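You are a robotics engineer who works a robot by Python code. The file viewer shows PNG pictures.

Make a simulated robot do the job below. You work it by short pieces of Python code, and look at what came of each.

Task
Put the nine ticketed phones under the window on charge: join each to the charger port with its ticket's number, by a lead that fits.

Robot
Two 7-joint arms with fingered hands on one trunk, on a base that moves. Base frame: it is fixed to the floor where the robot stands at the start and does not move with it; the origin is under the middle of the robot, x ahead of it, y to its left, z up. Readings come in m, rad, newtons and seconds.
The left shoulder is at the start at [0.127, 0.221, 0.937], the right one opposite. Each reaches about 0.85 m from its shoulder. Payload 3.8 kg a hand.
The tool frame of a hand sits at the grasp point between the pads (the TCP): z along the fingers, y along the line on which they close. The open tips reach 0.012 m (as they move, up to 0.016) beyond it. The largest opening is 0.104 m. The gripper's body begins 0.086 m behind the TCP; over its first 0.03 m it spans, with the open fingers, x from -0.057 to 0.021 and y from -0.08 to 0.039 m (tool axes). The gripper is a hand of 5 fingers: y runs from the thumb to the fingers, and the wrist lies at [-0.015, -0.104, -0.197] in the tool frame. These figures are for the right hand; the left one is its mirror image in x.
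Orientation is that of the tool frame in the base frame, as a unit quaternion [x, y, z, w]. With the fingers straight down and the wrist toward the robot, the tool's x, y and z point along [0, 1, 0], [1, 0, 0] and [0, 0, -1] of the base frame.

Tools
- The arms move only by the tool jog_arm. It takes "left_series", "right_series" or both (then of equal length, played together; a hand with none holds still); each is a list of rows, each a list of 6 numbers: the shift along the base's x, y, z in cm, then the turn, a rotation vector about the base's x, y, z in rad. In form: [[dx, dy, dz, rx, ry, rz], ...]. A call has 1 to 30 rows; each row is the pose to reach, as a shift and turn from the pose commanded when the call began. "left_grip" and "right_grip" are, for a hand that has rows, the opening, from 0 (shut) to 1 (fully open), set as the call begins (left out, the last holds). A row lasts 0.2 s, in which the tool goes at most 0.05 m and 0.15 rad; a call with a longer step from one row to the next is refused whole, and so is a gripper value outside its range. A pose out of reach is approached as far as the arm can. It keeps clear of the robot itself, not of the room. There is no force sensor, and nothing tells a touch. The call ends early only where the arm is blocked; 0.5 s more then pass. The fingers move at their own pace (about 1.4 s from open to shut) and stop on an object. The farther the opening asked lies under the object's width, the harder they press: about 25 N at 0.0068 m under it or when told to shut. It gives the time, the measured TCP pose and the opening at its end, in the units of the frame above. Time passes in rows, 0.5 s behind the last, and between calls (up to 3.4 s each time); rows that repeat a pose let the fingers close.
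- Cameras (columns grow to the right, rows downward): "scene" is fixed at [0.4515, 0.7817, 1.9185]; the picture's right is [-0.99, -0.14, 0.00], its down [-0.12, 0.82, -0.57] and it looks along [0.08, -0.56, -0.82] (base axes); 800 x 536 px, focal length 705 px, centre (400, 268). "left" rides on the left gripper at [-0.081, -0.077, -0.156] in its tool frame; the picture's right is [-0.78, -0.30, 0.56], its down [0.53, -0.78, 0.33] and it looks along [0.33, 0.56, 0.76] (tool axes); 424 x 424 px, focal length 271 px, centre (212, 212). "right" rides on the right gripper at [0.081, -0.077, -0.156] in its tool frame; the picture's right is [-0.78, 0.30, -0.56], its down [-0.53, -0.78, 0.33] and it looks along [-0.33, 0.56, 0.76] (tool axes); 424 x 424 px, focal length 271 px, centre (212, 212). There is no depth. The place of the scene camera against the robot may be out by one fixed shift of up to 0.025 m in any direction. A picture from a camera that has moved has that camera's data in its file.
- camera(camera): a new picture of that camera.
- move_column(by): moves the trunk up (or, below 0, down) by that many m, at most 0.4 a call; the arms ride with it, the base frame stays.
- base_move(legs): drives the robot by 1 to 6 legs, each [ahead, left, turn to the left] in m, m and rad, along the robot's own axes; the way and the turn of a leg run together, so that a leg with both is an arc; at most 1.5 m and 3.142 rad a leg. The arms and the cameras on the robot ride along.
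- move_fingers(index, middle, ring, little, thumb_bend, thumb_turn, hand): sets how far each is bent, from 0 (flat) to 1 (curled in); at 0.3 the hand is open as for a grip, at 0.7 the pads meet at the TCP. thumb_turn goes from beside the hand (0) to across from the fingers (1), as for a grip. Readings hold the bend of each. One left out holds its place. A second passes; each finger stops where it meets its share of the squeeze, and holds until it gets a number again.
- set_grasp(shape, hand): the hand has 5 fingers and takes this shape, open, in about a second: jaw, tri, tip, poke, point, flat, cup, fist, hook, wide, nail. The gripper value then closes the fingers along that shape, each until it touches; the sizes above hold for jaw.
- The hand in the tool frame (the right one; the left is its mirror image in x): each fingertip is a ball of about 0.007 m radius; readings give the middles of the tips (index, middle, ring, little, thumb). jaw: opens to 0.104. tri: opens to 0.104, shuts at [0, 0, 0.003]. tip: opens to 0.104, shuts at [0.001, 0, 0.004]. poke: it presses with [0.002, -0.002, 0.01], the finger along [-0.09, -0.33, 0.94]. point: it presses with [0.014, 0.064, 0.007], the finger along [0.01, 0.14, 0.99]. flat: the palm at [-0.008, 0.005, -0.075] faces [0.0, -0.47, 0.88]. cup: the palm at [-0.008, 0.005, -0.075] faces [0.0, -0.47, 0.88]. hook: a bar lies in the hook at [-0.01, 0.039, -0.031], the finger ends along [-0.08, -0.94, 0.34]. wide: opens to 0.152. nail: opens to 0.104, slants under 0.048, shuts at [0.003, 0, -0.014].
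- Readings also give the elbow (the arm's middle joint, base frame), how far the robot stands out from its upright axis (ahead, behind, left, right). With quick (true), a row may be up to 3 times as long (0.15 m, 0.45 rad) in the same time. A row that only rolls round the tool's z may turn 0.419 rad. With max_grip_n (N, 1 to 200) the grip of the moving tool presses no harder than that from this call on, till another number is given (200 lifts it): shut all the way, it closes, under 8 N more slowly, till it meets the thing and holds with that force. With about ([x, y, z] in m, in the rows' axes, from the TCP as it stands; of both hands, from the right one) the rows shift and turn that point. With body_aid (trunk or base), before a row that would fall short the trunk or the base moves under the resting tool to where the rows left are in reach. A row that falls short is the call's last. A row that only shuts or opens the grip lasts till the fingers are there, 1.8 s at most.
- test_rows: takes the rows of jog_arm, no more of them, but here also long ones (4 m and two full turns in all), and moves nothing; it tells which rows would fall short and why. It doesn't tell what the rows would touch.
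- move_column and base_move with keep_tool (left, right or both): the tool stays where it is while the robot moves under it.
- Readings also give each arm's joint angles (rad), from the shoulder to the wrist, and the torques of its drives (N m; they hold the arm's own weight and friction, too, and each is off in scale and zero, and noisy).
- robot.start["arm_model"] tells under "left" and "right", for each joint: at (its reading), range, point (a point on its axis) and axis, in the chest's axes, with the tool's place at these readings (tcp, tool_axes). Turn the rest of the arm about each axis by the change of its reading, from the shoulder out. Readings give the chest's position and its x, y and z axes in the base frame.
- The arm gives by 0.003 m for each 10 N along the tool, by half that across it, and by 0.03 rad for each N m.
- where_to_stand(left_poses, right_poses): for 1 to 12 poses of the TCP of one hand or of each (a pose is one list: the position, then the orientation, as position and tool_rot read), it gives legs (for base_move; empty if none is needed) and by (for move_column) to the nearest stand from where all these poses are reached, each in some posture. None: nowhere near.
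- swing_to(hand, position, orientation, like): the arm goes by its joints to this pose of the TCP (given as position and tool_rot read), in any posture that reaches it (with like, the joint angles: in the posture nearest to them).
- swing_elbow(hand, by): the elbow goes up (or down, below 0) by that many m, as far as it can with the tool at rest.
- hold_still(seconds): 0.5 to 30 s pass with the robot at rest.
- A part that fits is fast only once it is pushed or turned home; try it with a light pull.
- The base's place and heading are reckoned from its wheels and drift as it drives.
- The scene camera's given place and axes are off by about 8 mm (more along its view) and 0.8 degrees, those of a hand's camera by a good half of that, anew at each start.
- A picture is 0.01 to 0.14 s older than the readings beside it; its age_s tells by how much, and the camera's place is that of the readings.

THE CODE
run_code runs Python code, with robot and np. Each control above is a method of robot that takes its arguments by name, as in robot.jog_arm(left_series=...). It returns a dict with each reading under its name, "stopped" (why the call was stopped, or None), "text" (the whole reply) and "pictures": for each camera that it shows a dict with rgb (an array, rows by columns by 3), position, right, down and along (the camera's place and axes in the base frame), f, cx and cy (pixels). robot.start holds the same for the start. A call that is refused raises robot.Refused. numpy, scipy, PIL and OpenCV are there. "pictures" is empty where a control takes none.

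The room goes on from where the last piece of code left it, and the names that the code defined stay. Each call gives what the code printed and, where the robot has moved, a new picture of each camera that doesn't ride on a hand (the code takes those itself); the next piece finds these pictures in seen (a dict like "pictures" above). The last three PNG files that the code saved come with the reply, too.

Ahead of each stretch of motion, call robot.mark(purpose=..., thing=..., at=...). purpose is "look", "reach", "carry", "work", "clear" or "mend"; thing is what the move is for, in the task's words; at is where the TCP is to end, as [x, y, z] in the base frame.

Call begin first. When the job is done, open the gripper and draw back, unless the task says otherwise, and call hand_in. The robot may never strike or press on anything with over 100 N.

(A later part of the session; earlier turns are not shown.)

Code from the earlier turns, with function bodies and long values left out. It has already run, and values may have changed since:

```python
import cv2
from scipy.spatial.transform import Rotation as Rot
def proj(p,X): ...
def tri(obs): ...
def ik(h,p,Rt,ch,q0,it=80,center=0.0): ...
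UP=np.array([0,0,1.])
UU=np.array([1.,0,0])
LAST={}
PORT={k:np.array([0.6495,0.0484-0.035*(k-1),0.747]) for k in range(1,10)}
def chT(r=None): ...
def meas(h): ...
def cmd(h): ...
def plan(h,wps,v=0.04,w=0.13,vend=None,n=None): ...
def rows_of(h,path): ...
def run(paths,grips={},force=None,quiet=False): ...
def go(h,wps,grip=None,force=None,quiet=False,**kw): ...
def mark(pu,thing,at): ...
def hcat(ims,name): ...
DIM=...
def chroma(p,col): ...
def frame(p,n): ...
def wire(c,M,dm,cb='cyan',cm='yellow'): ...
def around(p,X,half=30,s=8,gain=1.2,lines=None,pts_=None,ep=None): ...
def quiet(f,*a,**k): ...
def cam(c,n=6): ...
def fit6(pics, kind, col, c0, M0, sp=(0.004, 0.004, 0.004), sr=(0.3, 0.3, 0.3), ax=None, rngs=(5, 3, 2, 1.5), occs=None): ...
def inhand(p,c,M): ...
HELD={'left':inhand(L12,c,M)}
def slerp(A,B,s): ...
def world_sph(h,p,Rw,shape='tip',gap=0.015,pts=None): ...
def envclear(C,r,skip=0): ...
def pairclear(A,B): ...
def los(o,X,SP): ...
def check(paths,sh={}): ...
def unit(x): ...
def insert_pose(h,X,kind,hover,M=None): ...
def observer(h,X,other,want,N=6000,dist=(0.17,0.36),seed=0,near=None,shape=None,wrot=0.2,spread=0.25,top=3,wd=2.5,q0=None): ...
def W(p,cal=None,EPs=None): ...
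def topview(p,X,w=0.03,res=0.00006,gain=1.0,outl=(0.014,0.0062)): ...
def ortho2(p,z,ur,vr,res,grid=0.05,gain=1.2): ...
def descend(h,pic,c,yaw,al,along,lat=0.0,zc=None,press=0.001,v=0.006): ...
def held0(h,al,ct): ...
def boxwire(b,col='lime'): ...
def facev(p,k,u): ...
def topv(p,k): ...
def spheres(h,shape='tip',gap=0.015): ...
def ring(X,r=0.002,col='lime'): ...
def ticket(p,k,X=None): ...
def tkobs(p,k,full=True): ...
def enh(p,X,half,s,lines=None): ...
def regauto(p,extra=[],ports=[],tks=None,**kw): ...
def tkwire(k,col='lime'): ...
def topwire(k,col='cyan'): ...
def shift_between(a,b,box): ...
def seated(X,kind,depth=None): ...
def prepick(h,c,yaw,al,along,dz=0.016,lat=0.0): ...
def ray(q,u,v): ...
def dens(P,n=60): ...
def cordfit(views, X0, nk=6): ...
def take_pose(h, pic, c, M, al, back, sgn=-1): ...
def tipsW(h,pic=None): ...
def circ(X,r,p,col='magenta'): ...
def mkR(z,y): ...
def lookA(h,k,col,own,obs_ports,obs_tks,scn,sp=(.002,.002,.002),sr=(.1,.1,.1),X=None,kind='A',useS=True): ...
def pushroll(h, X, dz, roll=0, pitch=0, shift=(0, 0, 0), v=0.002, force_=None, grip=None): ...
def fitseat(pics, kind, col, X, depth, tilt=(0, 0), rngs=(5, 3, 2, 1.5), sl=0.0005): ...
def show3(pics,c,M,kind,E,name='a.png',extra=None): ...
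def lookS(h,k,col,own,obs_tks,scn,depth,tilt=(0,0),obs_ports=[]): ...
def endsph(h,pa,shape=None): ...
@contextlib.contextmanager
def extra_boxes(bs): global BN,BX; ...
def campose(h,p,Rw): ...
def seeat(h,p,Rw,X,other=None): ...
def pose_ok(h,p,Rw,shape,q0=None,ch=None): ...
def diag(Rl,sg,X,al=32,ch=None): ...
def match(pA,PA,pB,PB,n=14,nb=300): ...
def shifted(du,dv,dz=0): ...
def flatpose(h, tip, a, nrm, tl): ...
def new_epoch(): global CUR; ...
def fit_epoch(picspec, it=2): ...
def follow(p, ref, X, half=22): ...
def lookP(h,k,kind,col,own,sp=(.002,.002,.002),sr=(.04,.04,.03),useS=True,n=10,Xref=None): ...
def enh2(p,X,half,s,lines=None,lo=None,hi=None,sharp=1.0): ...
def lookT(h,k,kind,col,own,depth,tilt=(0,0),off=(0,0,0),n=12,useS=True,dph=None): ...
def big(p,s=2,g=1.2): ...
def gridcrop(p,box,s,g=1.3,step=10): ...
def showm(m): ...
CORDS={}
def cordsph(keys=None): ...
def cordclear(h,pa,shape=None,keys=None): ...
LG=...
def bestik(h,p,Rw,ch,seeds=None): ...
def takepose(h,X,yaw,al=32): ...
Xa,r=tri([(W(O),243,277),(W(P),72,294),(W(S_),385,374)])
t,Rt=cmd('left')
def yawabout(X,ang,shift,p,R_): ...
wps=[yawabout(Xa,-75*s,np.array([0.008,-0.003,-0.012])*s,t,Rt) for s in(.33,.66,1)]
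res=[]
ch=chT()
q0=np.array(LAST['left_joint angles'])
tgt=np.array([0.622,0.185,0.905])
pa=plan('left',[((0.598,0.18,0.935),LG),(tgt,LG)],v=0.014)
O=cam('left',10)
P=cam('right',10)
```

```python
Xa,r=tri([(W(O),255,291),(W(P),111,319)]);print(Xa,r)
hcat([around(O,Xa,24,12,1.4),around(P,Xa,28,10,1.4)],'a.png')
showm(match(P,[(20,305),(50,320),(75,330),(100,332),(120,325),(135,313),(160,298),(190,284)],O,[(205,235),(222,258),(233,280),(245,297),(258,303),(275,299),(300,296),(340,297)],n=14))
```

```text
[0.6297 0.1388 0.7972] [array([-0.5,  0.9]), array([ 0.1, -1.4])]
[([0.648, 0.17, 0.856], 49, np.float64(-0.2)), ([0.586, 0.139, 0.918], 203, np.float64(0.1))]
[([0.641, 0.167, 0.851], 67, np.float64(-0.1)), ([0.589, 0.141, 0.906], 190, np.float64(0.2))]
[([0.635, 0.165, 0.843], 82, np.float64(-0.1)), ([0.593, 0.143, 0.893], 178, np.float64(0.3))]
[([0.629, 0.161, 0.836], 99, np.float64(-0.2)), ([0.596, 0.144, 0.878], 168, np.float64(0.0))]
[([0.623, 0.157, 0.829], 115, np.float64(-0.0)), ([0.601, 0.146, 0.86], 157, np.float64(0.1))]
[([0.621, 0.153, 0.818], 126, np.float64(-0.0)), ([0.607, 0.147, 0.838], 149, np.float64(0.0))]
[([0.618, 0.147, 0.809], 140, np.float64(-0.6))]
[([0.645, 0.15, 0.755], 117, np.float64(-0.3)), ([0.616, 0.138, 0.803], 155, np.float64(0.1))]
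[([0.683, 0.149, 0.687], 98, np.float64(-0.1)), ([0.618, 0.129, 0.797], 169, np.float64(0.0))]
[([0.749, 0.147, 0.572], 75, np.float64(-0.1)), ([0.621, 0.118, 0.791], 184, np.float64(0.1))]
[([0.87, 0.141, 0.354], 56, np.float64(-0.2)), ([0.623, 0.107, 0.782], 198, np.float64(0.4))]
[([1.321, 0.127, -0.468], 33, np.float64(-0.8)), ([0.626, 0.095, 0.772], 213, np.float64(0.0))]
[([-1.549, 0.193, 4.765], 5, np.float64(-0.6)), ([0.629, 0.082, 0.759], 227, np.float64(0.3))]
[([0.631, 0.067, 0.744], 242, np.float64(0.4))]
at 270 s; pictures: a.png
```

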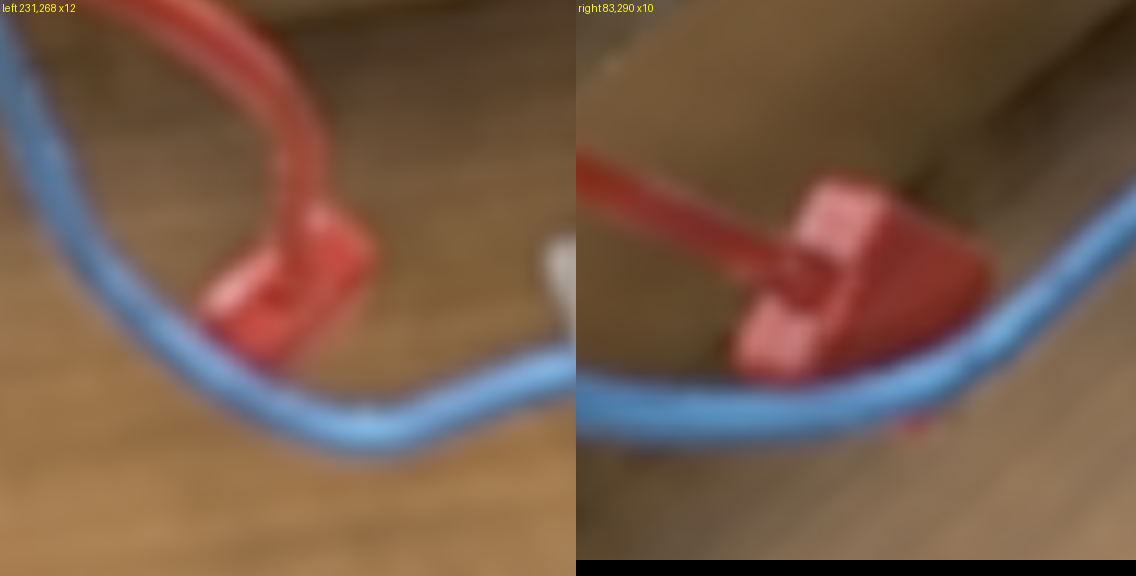

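```python
tgt=np.array([0.565,0.18,0.985]);mark('carry','red lead for phone 3',tgt)
pa=plan('left',[((0.634,0.173,0.911),LG),((0.636,0.170,0.935),LG),((0.628,0.170,0.975),LG),(tgt,LG)],v=0.016);check({'left':pa})
run({'left':pa})
O=cam('left',10);P=cam('right',10);S_=cam('scene',10)
hcat([big(O),big(P)],'h.png')
```

```text
left n 11 err 0.0000 margin 0.60 |j6| 1.24 body ((0.0549, 6, 'ph2'), 1) fingers ((0.0561, 1, 'ph2'), 0) q [ 2.32  0.58 -1.28  1.9  -1.82  1.4  -1.41]
between (0.0805, 10)
left at [0.5635 0.1793 0.9866] off mm [-1.5 -0.7  1.6] mrad [-5. -7. -3.] gap 0.0001 idx [-0.0021  0.0032  0.0042] thb [-0.0008 -0.005   0.004 ] q [ 2.28  0.58 -1.25  1.9  -1.84  1.42 -1.41] tq [12.77  0.39  8.34 -2.56 -0.88 -0.46  0.01]
at 274 s; pictures: scene, h.png
```

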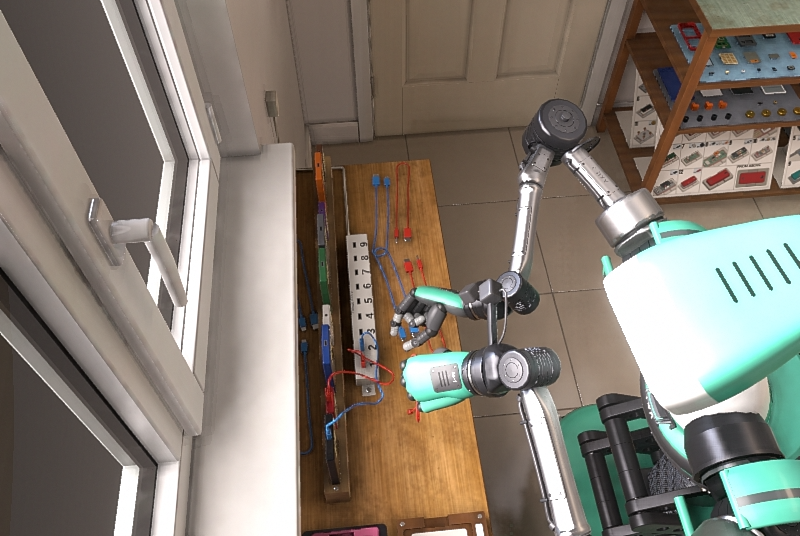

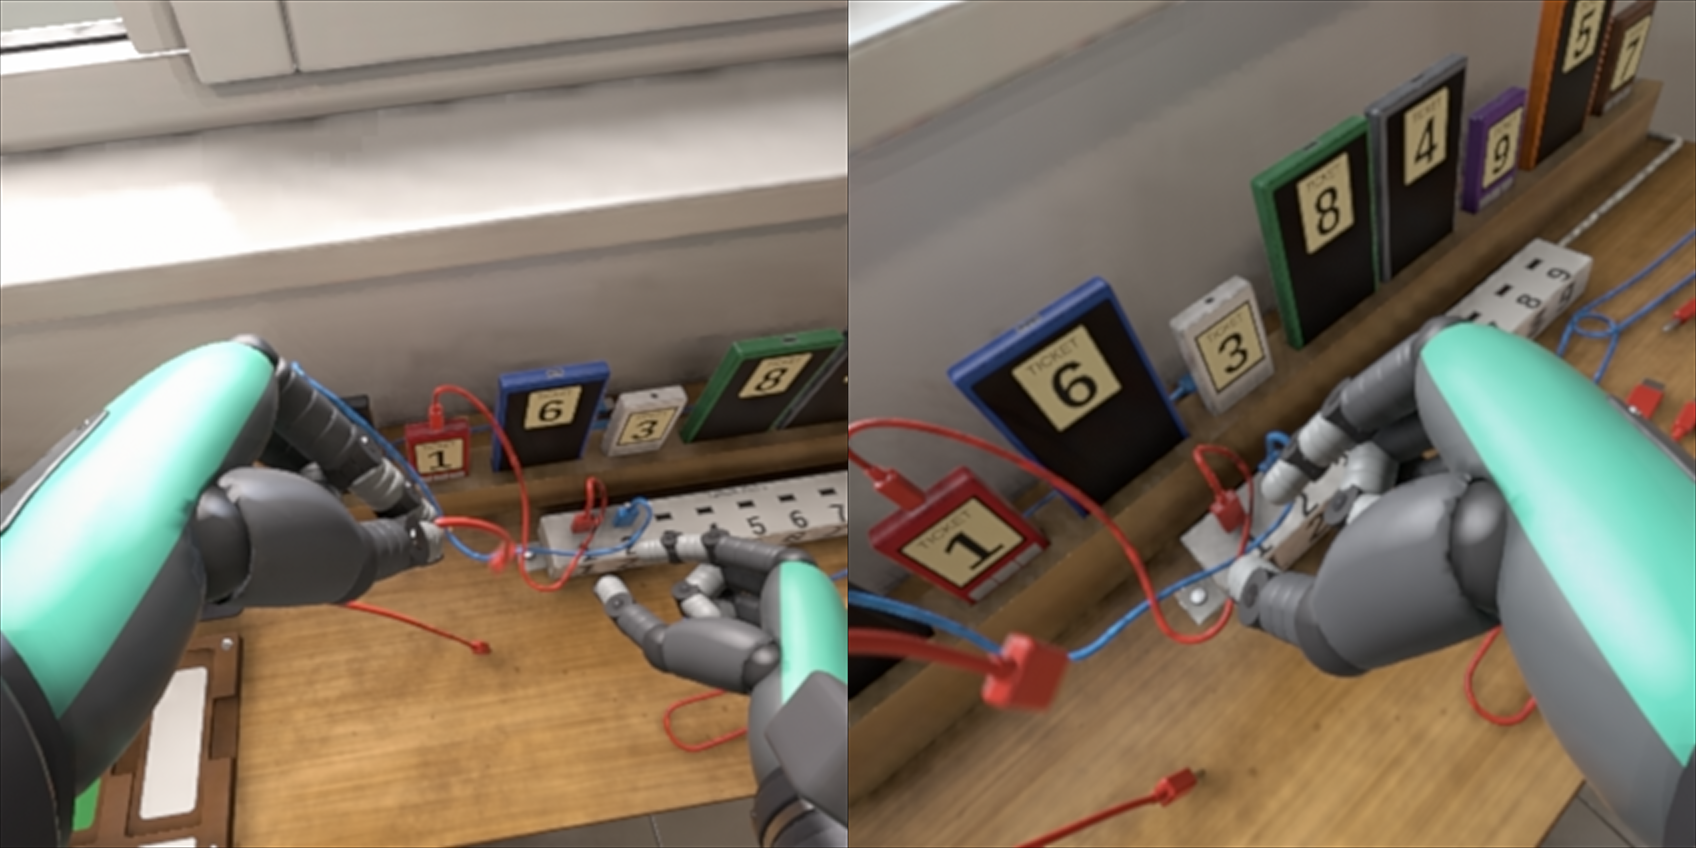

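```python
O=cam('left',10);P=cam('right',10);S_=cam('scene',10)
Xa,r=tri([(W(O),251,278),(W(P),88,337)]);print(Xa,r)
best=[]
for yaw in(30,45,60):
    n=Rot.from_euler('z',yaw,degrees=True).apply(UU)
    c,M,E,x=fit6([P,O],'A','red',Xa,frame(-UP,-n),sp=(.006,.006,.006),sr=(.4,.4,.4),rngs=(8,5,3,2,1.5));print(c,M[:,0],M[:,2],[len(e) for e in E])
show3([P,O],c,M,'A',E,extra=[])
```

```text
[0.5849 0.1342 0.8739] [array([-1.2,  3.8]), array([-0.8, -8.5])]
[0.5816 0.1365 0.8794] [-0.045  -0.0439 -0.998 ] [-0.7934 -0.6055  0.0624] [23, 7]
[0.5815 0.1362 0.8839] [-0.2636 -0.2031 -0.943 ] [-0.6656 -0.6693  0.3302] [32, 11]
[0.5812 0.1359 0.8836] [-0.2977 -0.2151 -0.9301] [-0.6042 -0.7119  0.358 ] [31, 11]
at 274 s; pictures: a.png
```

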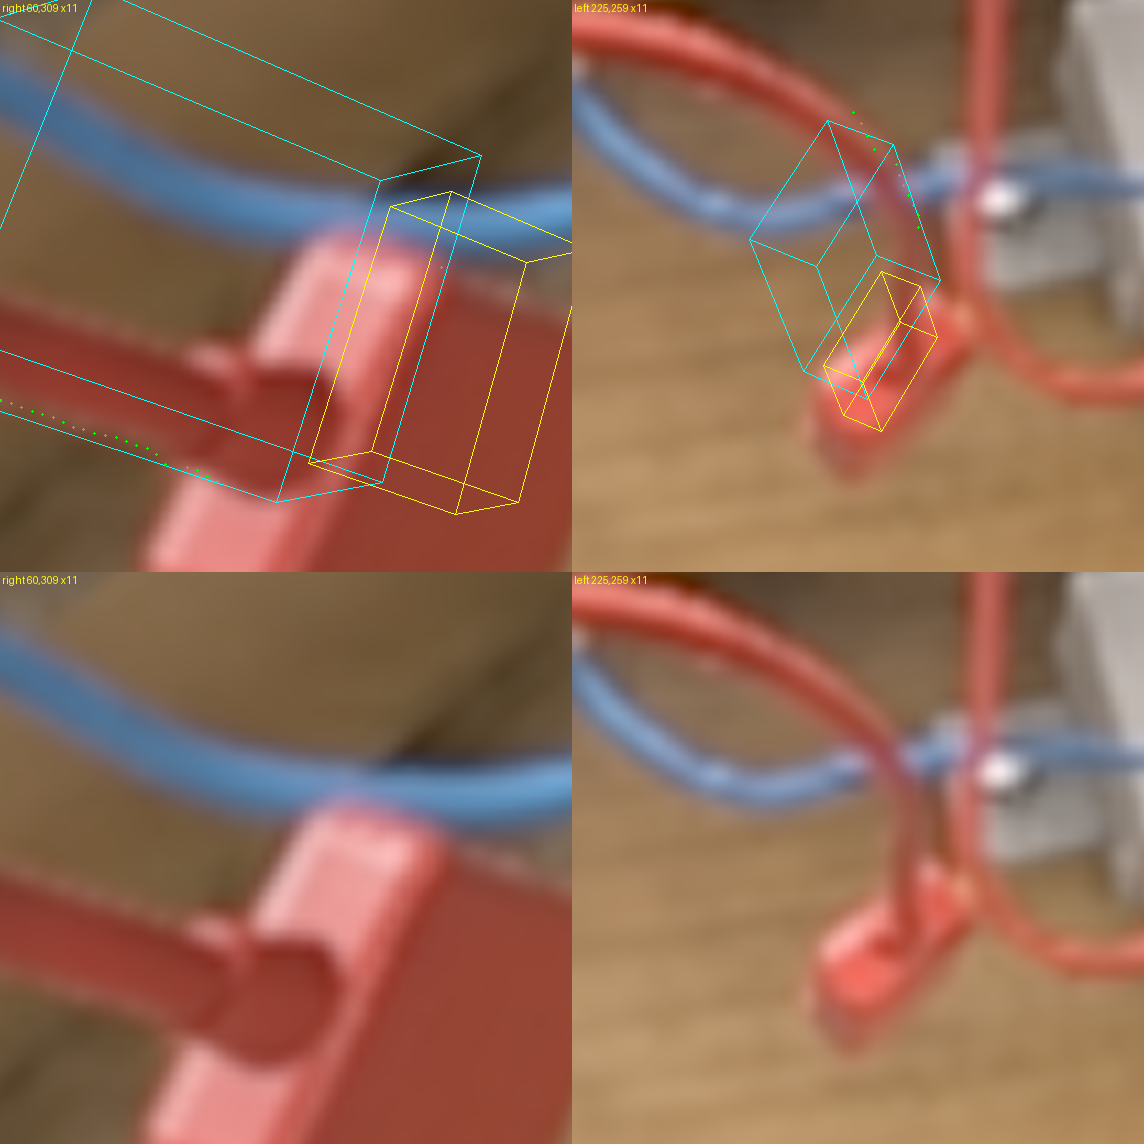

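```python
def colmask(p,col):
    a=np.asarray(p['rgb'],np.float32);r,g,b=a[...,0],a[...,1],a[...,2]
    return ((r-g)/(r+g+10)>0.2)&((r-g)>1.8*(g-b)) if col=='red' else ((b-r)/(b+r+10)>0.15)
def fat(p,col,X,rad=30):
    u,v=proj(W(p),X);m=colmask(p,col).astype(np.uint8);D=cv2.distanceTransform(m,cv2.DIST_L2,5);yy,xx=np.mgrid[:m.shape[0],:m.shape[1]];D[np.hypot(xx-u,yy-v)>rad]=0
    w=np.maximum(D-0.7*D.max(),0);return (w*xx).sum()/w.sum(),(w*yy).sum()/w.sum()
Xa,r=tri([(W(O),*fat(O,'red',Xa,14)),(W(P),*fat(P,'red',Xa))]);print(Xa,r)
for yaw in(35,50):
    n=Rot.from_euler('z',yaw,degrees=True).apply(UU)
    c,M,E,x=fit6([P,O],'A','red',Xa,frame(-UP,-n),sp=(.006,.006,.006),sr=(.4,.4,.4),rngs=(8,5,3,2,1.5));print(c,M[:,0],M[:,2],[len(e) for e in E])
hcat([around(P,c,36,9,1.4,wire(c,M,DIM['A']),None,E[0]),around(O,c,20,16,1.4,wire(c,M,DIM['A']),None,E[1])],'a.png')
```

```text
[0.5702 0.1329 0.8803] [array([-0.7,  2.5]), array([-0.7, -5.9])]
[0.5702 0.1347 0.874 ] [ 0.0922 -0.0409 -0.9949] [-0.8594 -0.5079 -0.0587] [83, 27]
[0.5703 0.1347 0.8727] [ 0.1488  0.0002 -0.9889] [-0.8515 -0.5085 -0.1282] [87, 24]
at 274 s; pictures: a.png
```

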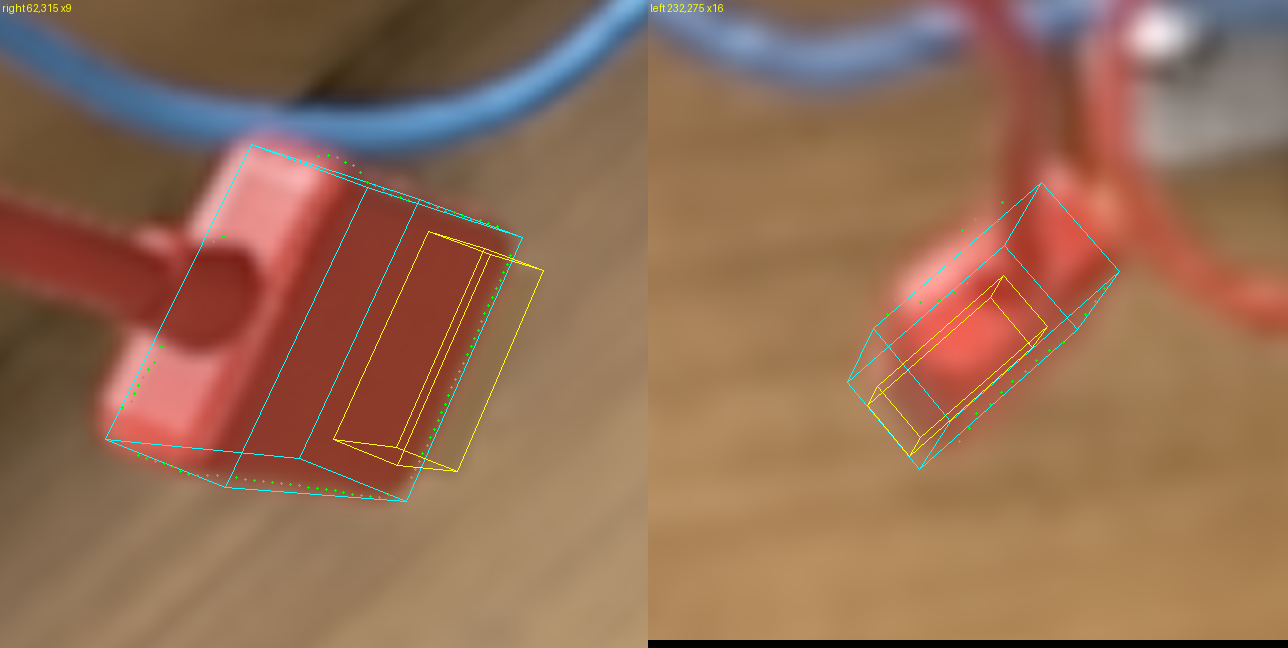

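```python
regauto(P,ports=[8,9],tks=[1,6,3,8,4]);regauto(O,ports=[3,4,5,6],tks=[6,3,8])
c,M,E,x=fit6([P,O],'A','red',c,M,sp=(.006,.006,.006),sr=(.3,.3,.3),rngs=(5,3,2,1.5));print(c,M[:,0],M[:,2],[len(e) for e in E])
hcat([around(P,c,36,9,1.4,wire(c,M,DIM['A']),None,E[0]),around(O,c,20,16,1.4,wire(c,M,DIM['A']),None,E[1])],'a.png')
Mv=frame(-UP,M[:,2]);tk,G=take_pose('right',P,c,Mv,32,0.006,sgn=1);print(tk,G.apply([0,0,1]))
zt=G.apply([0,0,1]);pa=plan('right',[(tk-zt*0.055,G),(tk-zt*0.018,G)],v=0.025,vend=0.012);check({'right':pa+[(tk,G)]},{'right':('tip',0.032)})
```

```text
tickets [1, 6, 3, 8, 4]
reg right [ 0.4 -0.1  0.4 -0.3 -0.6  0. ] res px [-0.1  0.  -0.2  0.1  0.1  0.2 -0.  -0.1  0.1 -0.2  0.2 -0.2 -0.   0.1]
tickets []
reg left [-0.3  0.5  0.2 -0.8 -1.4  0.3] res px [ 0.9  0.1 -0.1  0.1 -0.2  0.  -0.1 -0.1]
[0.5706 0.1345 0.8719] [ 0.1478 -0.0053 -0.989 ] [-0.8507 -0.5107 -0.1244] [86, 31]
[0.567  0.1332 0.8799] [ 0.7309  0.4317 -0.5285]
right n 8 err 0.0336 margin 0.00 |j6| 1.51 body ((0.119, 7, 'charger'), 0) fingers ((0.1048, 0, 'charger'), 0) q [ 2.36  0.81 -1.77  2.43 -2.47  1.69 -0.15]
between (0.0525, 7)
at 274 s; pictures: a.png
```

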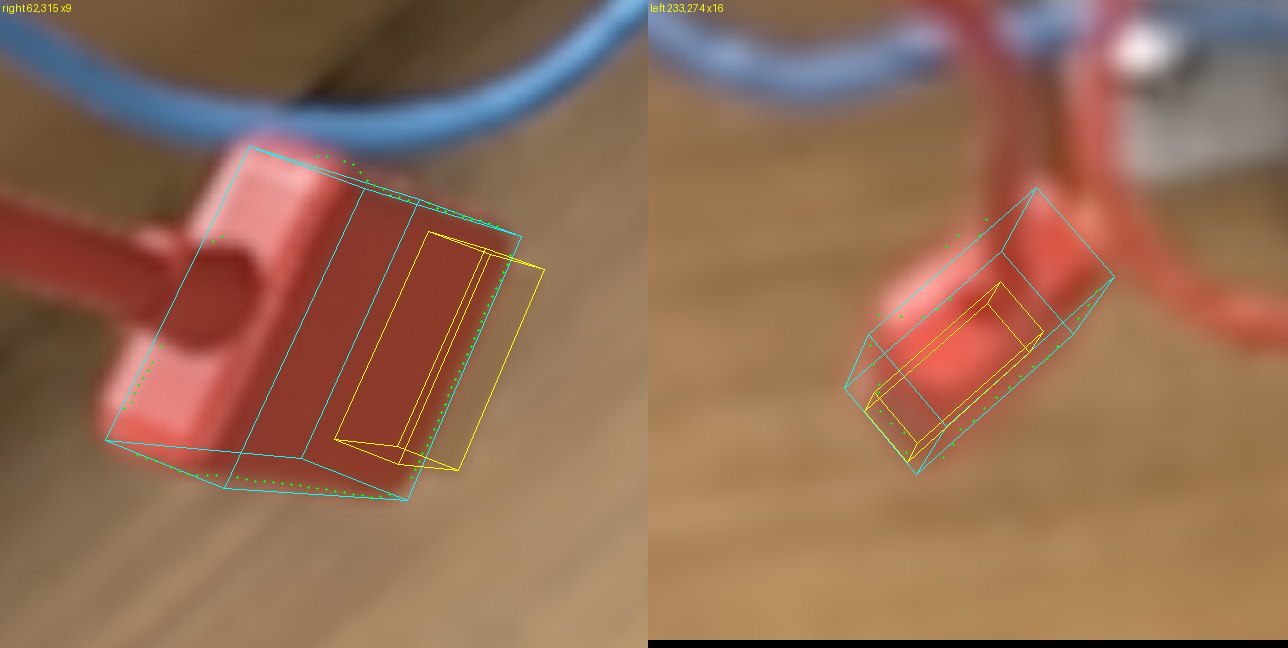

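```python
yt=G.apply([0,1,0]);pa=plan('right',[(tk-zt*0.026+yt*0.03,G),(tk-zt*0.022+yt*0.006,G),(tk-zt*0.016,G)],v=0.022,vend=0.01)
check({'right':pa+[(tk,G)]},{'right':('tip',0.034)})
CORDS['t']=np.array([c-UP*0.02,c,c+UP*0.05]);cordclear('right',pa,('tip',0.034),['t']);CORDS.pop('t')
print(robot.test_rows(right_series=rows_of('right',pa))['text'][:400])
```

```text
right n 7 err 0.0000 margin 0.02 |j6| 1.50 body ((0.1156, 7, 'charger'), 0) fingers ((0.1018, 0, 'ph6'), 0) q [ 2.35  0.81 -1.77  2.43 -2.47  1.69 -0.15]
between (0.0525, 6)
cords right (0.0139, 3, 3, [0.571, 0.135, 0.891])
every row is in reach
right fingertips at the last pose, as now bent (base frame): [[0.526, 0.236, 0.888], [0.477, 0.219, 0.907], [0.464, 0.21, 0.897], [0.454, 0.203, 0.892], [0.5, 0.262, 0.888]]
at 274 s; pictures: scene
```

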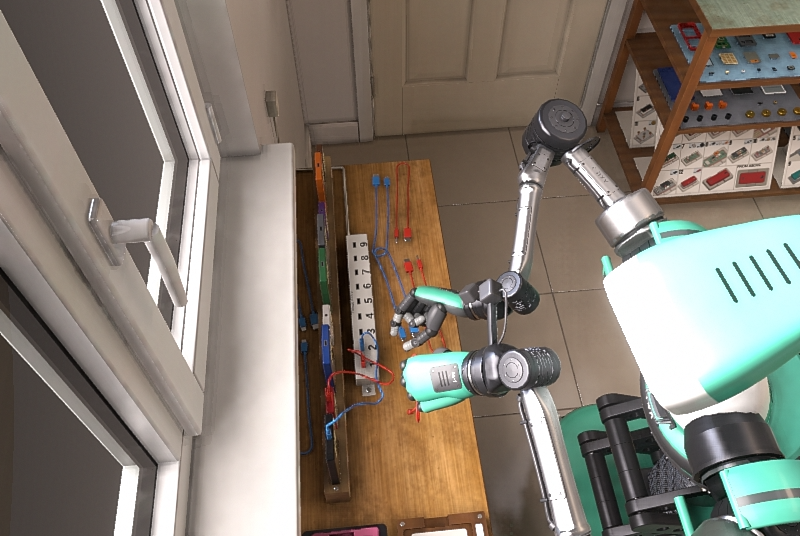

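```python
mark('reach','red lead for phone 3',tk)
run({'right':pa},{'right':0.3})
O=cam('left',10);P=cam('right',10);S_=cam('scene',10)
quiet(regauto,P,ports=[],tks=[2,1,6,3,8]);quiet(regauto,O,ports=[4,5,6],tks=[6,3,8])
c,M,E,x=fit6([P,O],'A','red',c,Mv,sp=(.004,.004,.004),sr=(.3,.3,.3),rngs=(5,3,2,1.5));print(c,M[:,0],M[:,2],[len(e) for e in E],inhand(P,c,M))
hcat([around(P,c,40,7,1.4,wire(c,M,DIM['A']),None,E[0]),around(P,c,40,7,1.4),around(O,c,28,10,1.4,wire(c,M,DIM['A']),None,E[1])],'a.png')
hcat([big(O),big(P)],'h.png')
```

```text
right at [0.5581 0.1275 0.8899] off mm [2.8 1.2 1.6] mrad [ 3.  1. -1.] gap 0.0313 idx [0.0003 0.0217 0.0044] thb [-0.0001 -0.0226  0.0028] q [ 2.56  0.8  -1.93  2.46 -2.37  1.61 -0.06] tq [ 9.74 -2.1   6.05 -1.3  -0.85  0.29 -0.08]
[0.5693 0.1341 0.8704] [ 0.2401 -0.0795 -0.9675] [-0.8521 -0.4947 -0.1708] [42, 28] (array([-0.0086,  0.0004,  0.0205]), array([[-0.7337,  0.1327, -0.6664],
       [ 0.1885,  0.982 , -0.0119],
       [ 0.6528, -0.1343, -0.7455]]))
at 276 s; pictures: scene, a.png, h.png
```

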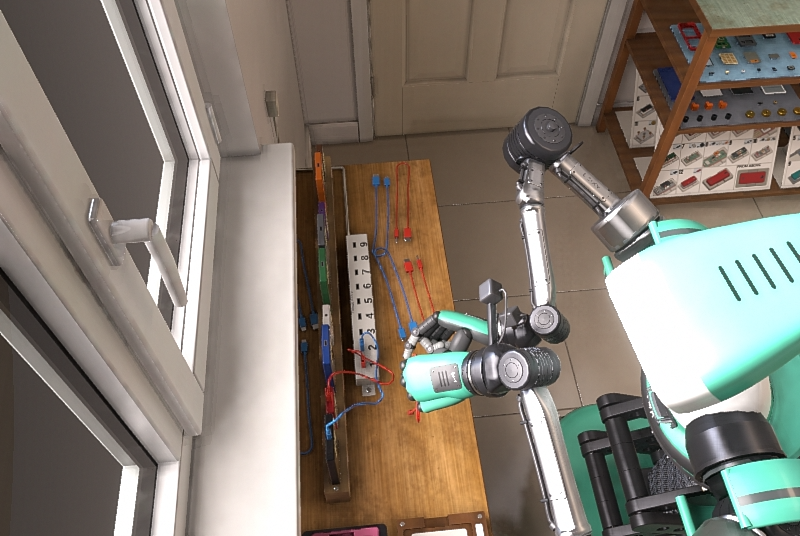

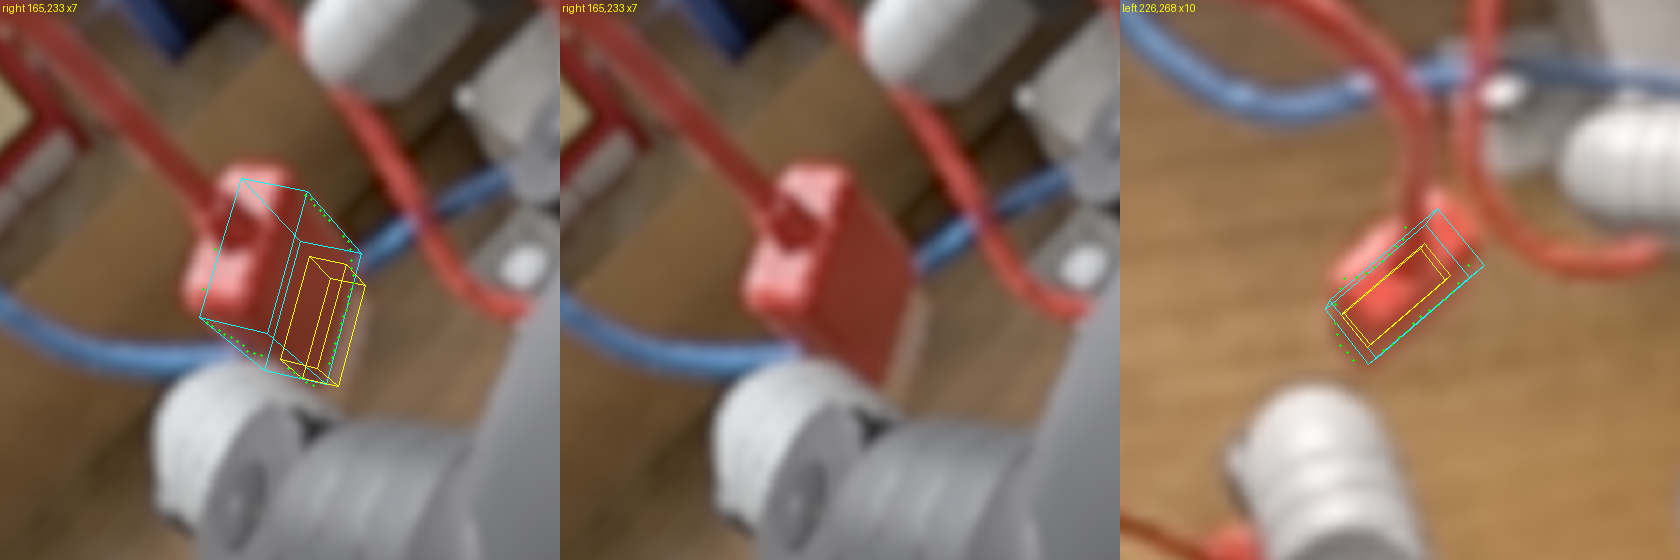

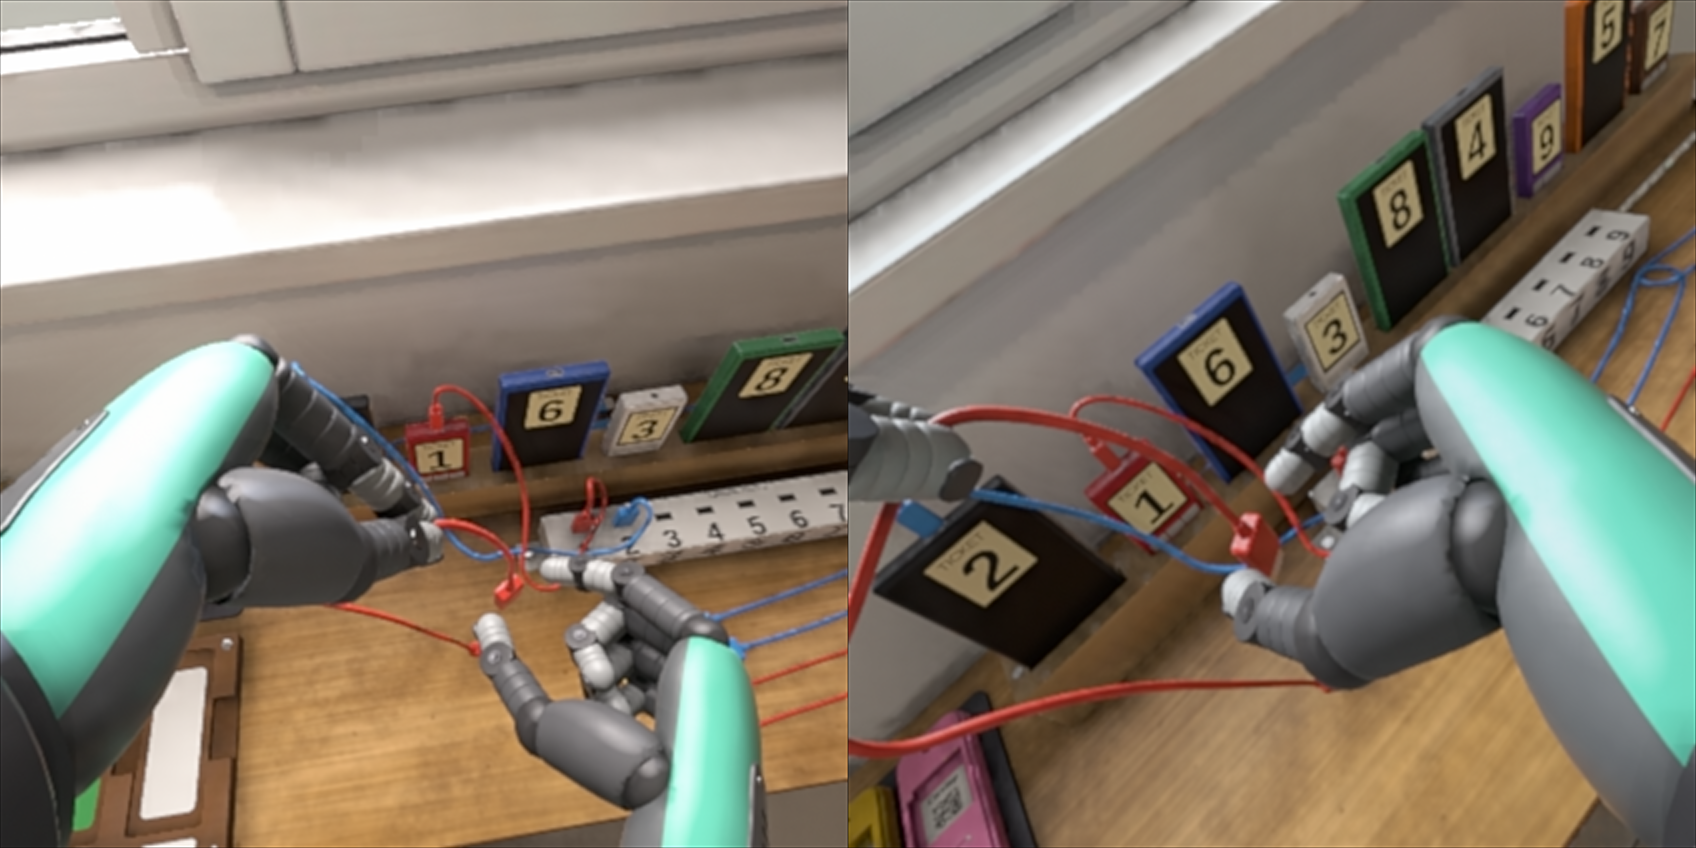

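```python
_chroma0=chroma
def chroma(p,col):
    if col!='red': return _chroma0(p,col)
    a=np.asarray(p['rgb'],np.float32);return 0.245+(a[...,0]-2*a[...,1]+a[...,2])/(a.sum(2)+20)
c,M,E,x=fit6([P,O],'A','red',c+UP*0.004,Mv,sp=(.004,.004,.004),sr=(.3,.3,.3),rngs=(5,3,2,1.5));print(c,M[:,0],M[:,2],[len(e) for e in E],inhand(P,c,M))
hcat([around(P,c,28,10,1.4,wire(c,M,DIM['A']),None,E[0]),around(O,c,20,14,1.4,wire(c,M,DIM['A']),None,E[1])],'a.png')
c1,M1,E1,x=fit6([P],'A','red',c,M,sp=(.004,.004,.004),sr=(.3,.3,.3),rngs=(3,2,1.5));print(c1,M1[:,0],M1[:,2])
```

```text
[0.5703 0.1339 0.8715] [ 0.0099 -0.0135 -0.9999] [-0.8756 -0.483  -0.0022] [53, 32] (array([-0.0073,  0.0011,  0.0204]), array([[-0.8475, -0.0062, -0.5307],
       [ 0.0137,  0.9993, -0.0335],
       [ 0.5306, -0.0357, -0.8469]]))
[0.5696 0.1339 0.8725] [ 0.017  -0.0437 -0.9989] [-0.8889 -0.4581  0.005 ]
at 276 s; pictures: a.png
```

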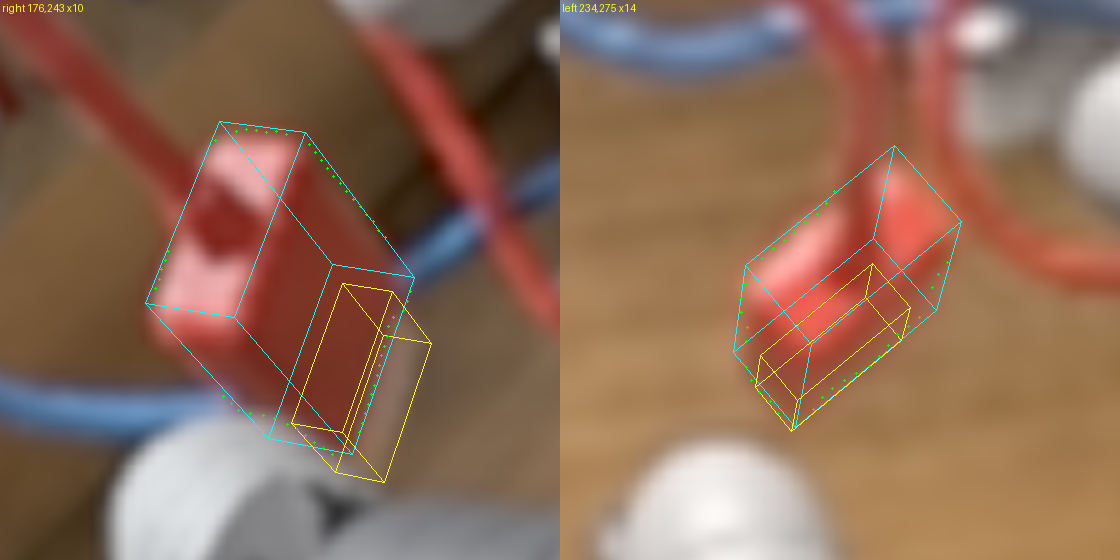

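```python
tk,G=take_pose('right',P,c,M,32,0.006,sgn=1);off=meas('right')[0]-cmd('right')[0];tk=tk+off*0.8
go('right',[(tk,G)],v=0.008)
def refit(h,c,M,kind,col,o=True,sp=(.002,.002,.002),sr=(.1,.1,.1),half=26):
    P=cam(h,10);O=cam('left' if h=='right' else 'right',10)
    c,M,E,x=fit6([P,O] if o else [P],kind,col,c,M,sp=sp,sr=sr,rngs=(4,3,2,1.5));ct,Mt=inhand(P,c,M)
    T=np.array(LAST[h+'_fingertips']);mid=(T[0]+T[4])/2
    print('c',c,'axis',M[:,0],'n',M[:,2],[len(e) for e in E],'in hand',ct,'alpha %.1f'%np.degrees(np.arcsin(Mt[2,0])),'pinch on plug (along,width,thick) mm',np.round(1e3*Mt.T@(mid-ct),1),'y axis',np.round(Mt[1],3))
    E=list(E)+[None];hcat([around(P,c,half,560//(2*half),1.4,wire(c,M,DIM[kind]),None,E[0]),around(O,c,half,560//(2*half),1.4,wire(c,M,DIM[kind]),None,E[1]),around(O,c,half,560//(2*half),1.4)],'a.png');return c,M,P,O
c,M,P,O=refit('right',c,M,'A','red')
```

```text
right at [0.5679 0.1324 0.8815] off mm [0.6 0.4 1.2] mrad [-0. -4.  6.] gap 0.0313 idx [0.0003 0.0217 0.0044] thb [-0.0001 -0.0226  0.0028] q [ 2.53  0.74 -1.94  2.42 -2.4   1.65 -0.03] tq [ 9.84 -2.37  6.13 -1.27 -0.87  0.47  0.  ]
c [0.5685 0.1351 0.8737] axis [ 0.0417 -0.0552 -0.9976] n [-0.8801 -0.4747 -0.0105] [45, 34] in hand [-0.0043 -0.0012  0.0044] alpha 32.2 pinch on plug (along,width,thick) mm [-4.1  0.9 -1.7] y axis [ 0.047  0.999 -0.014]
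at 277 s; pictures: scene, a.png
```

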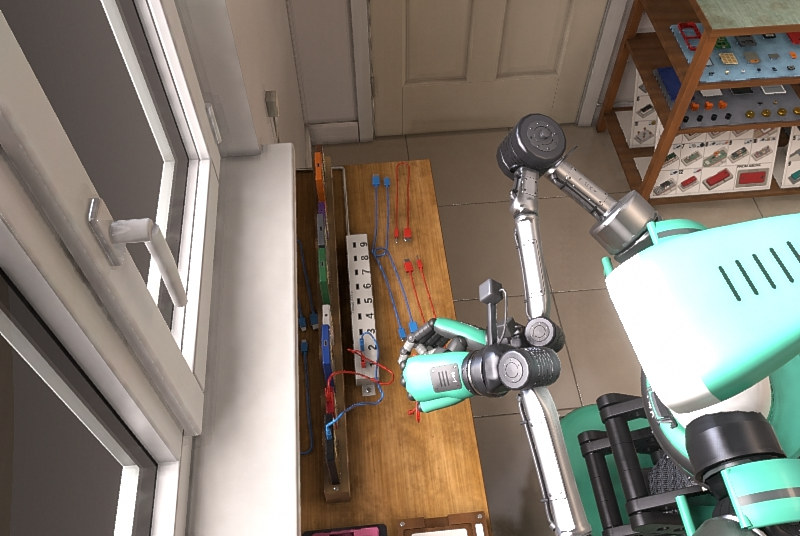

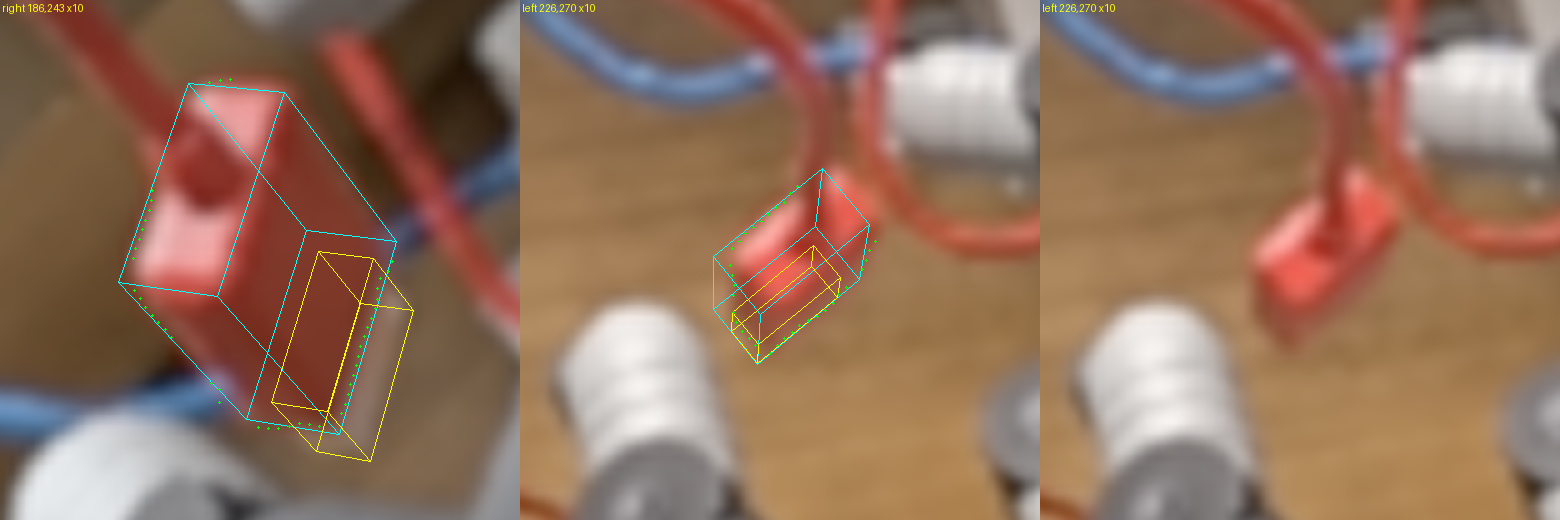

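```python
go('right',[cmd('right')],grip=0,force=12)
c,M,P,O=refit('right',c,M,'A','red');HELD['right']=inhand(P,c,M)
```

```text
right at [0.5667 0.1323 0.8807] off mm [-0.6  0.4  0.4] mrad [-0. -4.  6.] gap 0.0126 idx [0.0012 0.0096 0.0043] thb [ 0.0002 -0.0149  0.0031] q [ 2.53  0.74 -1.94  2.42 -2.4   1.65 -0.03] tq [ 9.8  -2.16  6.29 -1.15 -0.79  0.43 -0.05]
c [0.5691 0.1352 0.8724] axis [ 0.0414 -0.0111 -0.9991] n [-0.8688 -0.4943 -0.0306] [46, 26] in hand [-0.0052 -0.001   0.0057] alpha 33.5 pinch on plug (along,width,thick) mm [-6.1 -1.6 -1.6] y axis [0.009 1.    0.008]
at 278 s; pictures: scene, a.png
```

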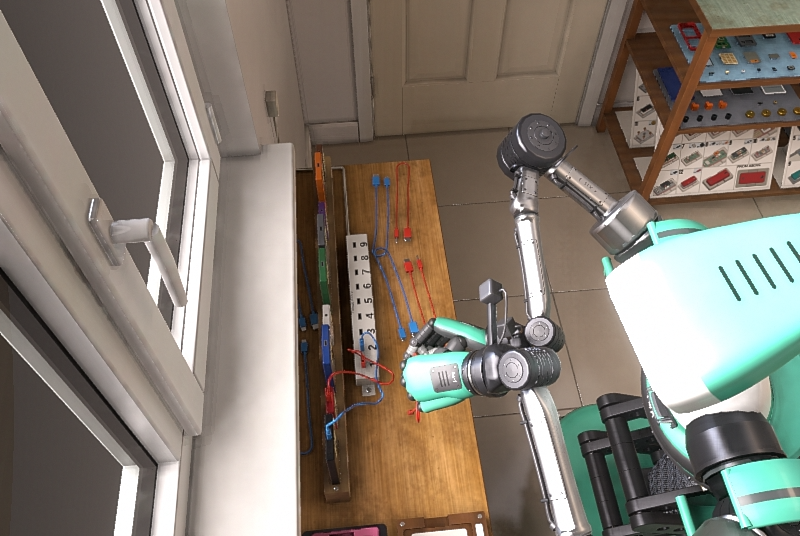

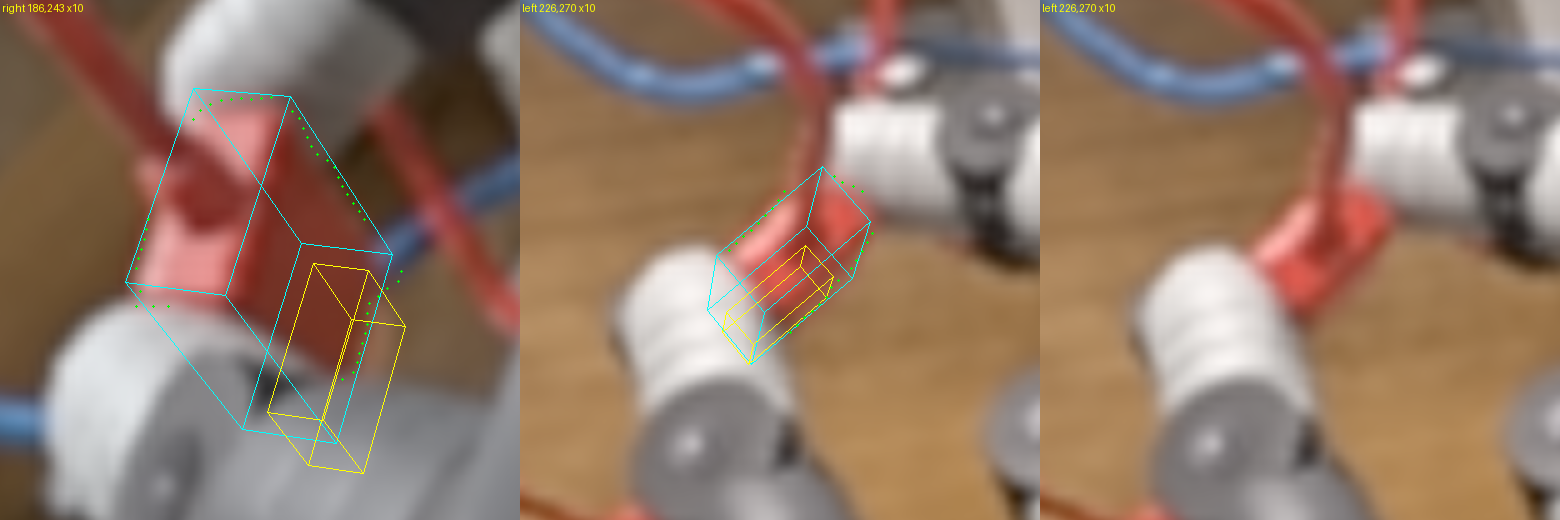

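```python
HELD['right']=(np.array([-0.0052,-0.002,0.0057]),HELD['right'][1])
CORDS[2]=np.array([(0.7057,0.236,0.89),(0.705,0.237,0.922),(0.692,0.232,0.931),(0.67,0.20,0.90),(0.648,0.17,0.856),(0.623,0.157,0.825),(0.616,0.138,0.803),(0.623,0.107,0.782),(0.623,0.059,0.765),(0.62,0.016,0.765),(0.621,0.01,0.779),(0.632,0.007,0.797),(0.644,0.012,0.797),(0.647,0.013,0.755)])
CORDS[1]=np.array([(0.7057,0.154,0.845),(0.706,0.152,0.872),(0.702,0.137,0.886),(0.69,0.119,0.864),(0.672,0.107,0.84),(0.65,0.105,0.815),(0.625,0.105,0.79),(0.603,0.10,0.775),(0.60,0.08,0.77),(0.622,0.06,0.77),(0.646,0.04,0.77),(0.663,0.035,0.785),(0.658,0.045,0.802),(0.647,0.048,0.79),(0.647,0.048,0.755)])
INP=[1,2]
def plugsph():
    C=[PORT[k]+[0,dv,dz] for k in INP for dv in(-0.004,0.004) for dz in(0.004,0.011,0.019)];return np.array(C),np.full(len(C),0.0048)
def join(*S): return np.vstack([s[0] for s in S]),np.concatenate([s[1] for s in S])
pI,GI=insert_pose('right',PORT[3],'A',0.006)
paR=plan('right',[((0.575,0.03,0.865),slerp(cmd('right')[1],GI,0.6)),(pI+[-0.018,-0.012,0.035],GI),(pI,GI)],v=0.035,vend=0.01)
check({'right':paR});cordclear('right',paR);Rs=endsph('right',paR);print(pI,pairclear(Rs,plugsph()))
ob=observer('left',PORT[3]+UP*0.003,join(Rs,plugsph(),cordsph()),unit(np.array([-0.45,0.8,0.35])),shape=('tip',0.02),N=12000,spread=0.2,top=5)
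```

```text
right n 10 err 0.0000 margin 0.08 |j6| 1.69 body ((0.0172, 7, 'charger'), 9) fingers ((0.0244, 0, 'charger'), 9) q [ 2.25  0.84 -2.04  2.09 -2.56  1.74  0.09]
between (0.054, 0)
cords right (-0.0008, 9, 4, [0.628, 0.007, 0.795])
[ 0.6451 -0.0244  0.7837] 0.0115
cost 1.21 D 0.35 tcp [0.5801 0.1746 0.7654] z [-0.04 -0.74 -0.67] y [ 0.98 -0.15  0.1 ] turn 25 cam [0.4967 0.2488 0.9225] px [331. 174.] q [ 1.63  0.82 -1.38  2.02 -2.26  0.6  -1.65]
cost 1.21 D 0.33 tcp [0.5802 0.1751 0.7641] z [-0.26 -0.61 -0.75] y [ 0.96 -0.22 -0.16] turn 25 cam [0.5416 0.2258 0.9459] px [342. 131.] q [ 1.79  0.71 -1.4   1.84 -1.79  0.84 -1.93]
cost 1.24 D 0.36 tcp [0.549  0.2207 0.7683] z [-0.18 -0.42 -0.89] y [ 0.98 -0.18 -0.11] turn 22 cam [0.4925 0.2283 0.9523] px [377.  68.] q [ 1.88  0.81 -1.43  2.05 -1.93  1.05 -1.84]
cost 1.26 D 0.35 tcp [0.5912 0.179  0.7975] z [ 0.31 -0.76 -0.57] y [ 0.87  0.47 -0.16] turn 31 cam [0.5078 0.2248 0.965 ] px [381. 297.] q [ 1.89  0.7  -1.56  2.15 -2.58  1.15 -0.57]
cost 1.27 D 0.35 tcp [0.5719 0.1572 0.7882] z [ 0.16 -0.85 -0.49] y [ 0.87  0.36 -0.34] turn 36 cam [0.5176 0.2327 0.9569] px [349. 253.] q [ 1.77  0.72 -1.46  2.14 -2.46  1.01 -0.62]
[4160 3151 3404 1254] 31
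at 278 s; pictures: none, as the robot has not moved
```

```python
with extra_boxes([[0.48,0.62,0.03,0.26,0.7,0.775]]):
    ob=observer('left',PORT[3]+UP*0.003,join(Rs,plugsph()),unit(np.array([-0.4,0.8,0.42])),shape=('tip',0.02),N=20000,spread=0.18,top=6,wrot=0.12,dist=(0.2,0.36))
for p,G_ in ob:
    o,_=campose('left',p,G_);print('cord los %.4f'%los(o,PORT[3]+UP*0.003,cordsph()),end=' ');cordclear('left',[(p,G_)],('tip',0.02))
```

```text
cost 1.13 D 0.31 tcp [0.6455 0.1275 0.8439] z [ 0.53 -0.61 -0.58] y [ 0.38 -0.44  0.81] turn 72 cam [0.4711 0.2042 0.8727] px [376. 251.] q [ 1.29  0.53 -0.98  1.87 -2.74  0.37 -2.55]
cost 1.14 D 0.34 tcp [0.6421 0.1605 0.8201] z [ 0.3  -0.8  -0.52] y [ 0.82 -0.05  0.56] turn 43 cam [0.4924 0.2417 0.9101] px [359. 287.] q [ 1.09  0.54 -0.8   1.92 -2.7   0.5  -2.02]
cost 1.14 D 0.34 tcp [0.6464 0.1222 0.8905] z [ 0.37 -0.82 -0.43] y [ 0.59 -0.15  0.79] turn 61 cam [0.4841 0.2172 0.9325] px [354. 365.] q [ 1.21  0.44 -0.82  1.84 -2.62  0.34 -2.33]
cost 1.15 D 0.32 tcp [0.6334 0.0934 0.8657] z [ 0.29 -0.76 -0.58] y [ 0.65 -0.28  0.7 ] turn 56 cam [0.4805 0.1873 0.936 ] px [315. 318.] q [ 1.43  0.49 -1.06  1.83 -2.63  0.43 -2.13]
cost 1.15 D 0.35 tcp [0.6295 0.174  0.8307] z [ 0.32 -0.57 -0.76] y [ 0.86 -0.16  0.48] turn 35 cam [0.481  0.2102 0.9479] px [387. 236.] q [ 1.72  0.73 -1.34  2.02 -2.67  0.77 -1.65]
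cost 1.16 D 0.30 tcp [0.6546 0.1218 0.8291] z [ 0.53 -0.37 -0.76] y [ 0.21 -0.81  0.54] turn 89 cam [0.488  0.2057 0.8773] px [324. 175.] q [ 2.12  0.57 -1.76  1.75 -2.42  0.26 -2.54]
[6958 1793 8917 2075] 257
cord los -0.0009 cords left (-0.0054, 0, 10, [0.645, 0.168, 0.852])
cord los 0.0051 cords left (0.0005, 0, 2, [0.653, 0.174, 0.864])
cord los 0.0013 cords left (-0.0005, 0, 11, [0.658, 0.182, 0.876])
cord los 0.0001 cords left (0.0099, 0, 18, [0.661, 0.186, 0.882])
cord los 0.0011 cords left (-0.0046, 0, 1, [0.649, 0.171, 0.858])
cord los 0.0010 cords left (-0.0029, 0, 0, [0.664, 0.106, 0.831])
at 278 s; pictures: none, as the robot has not moved
```

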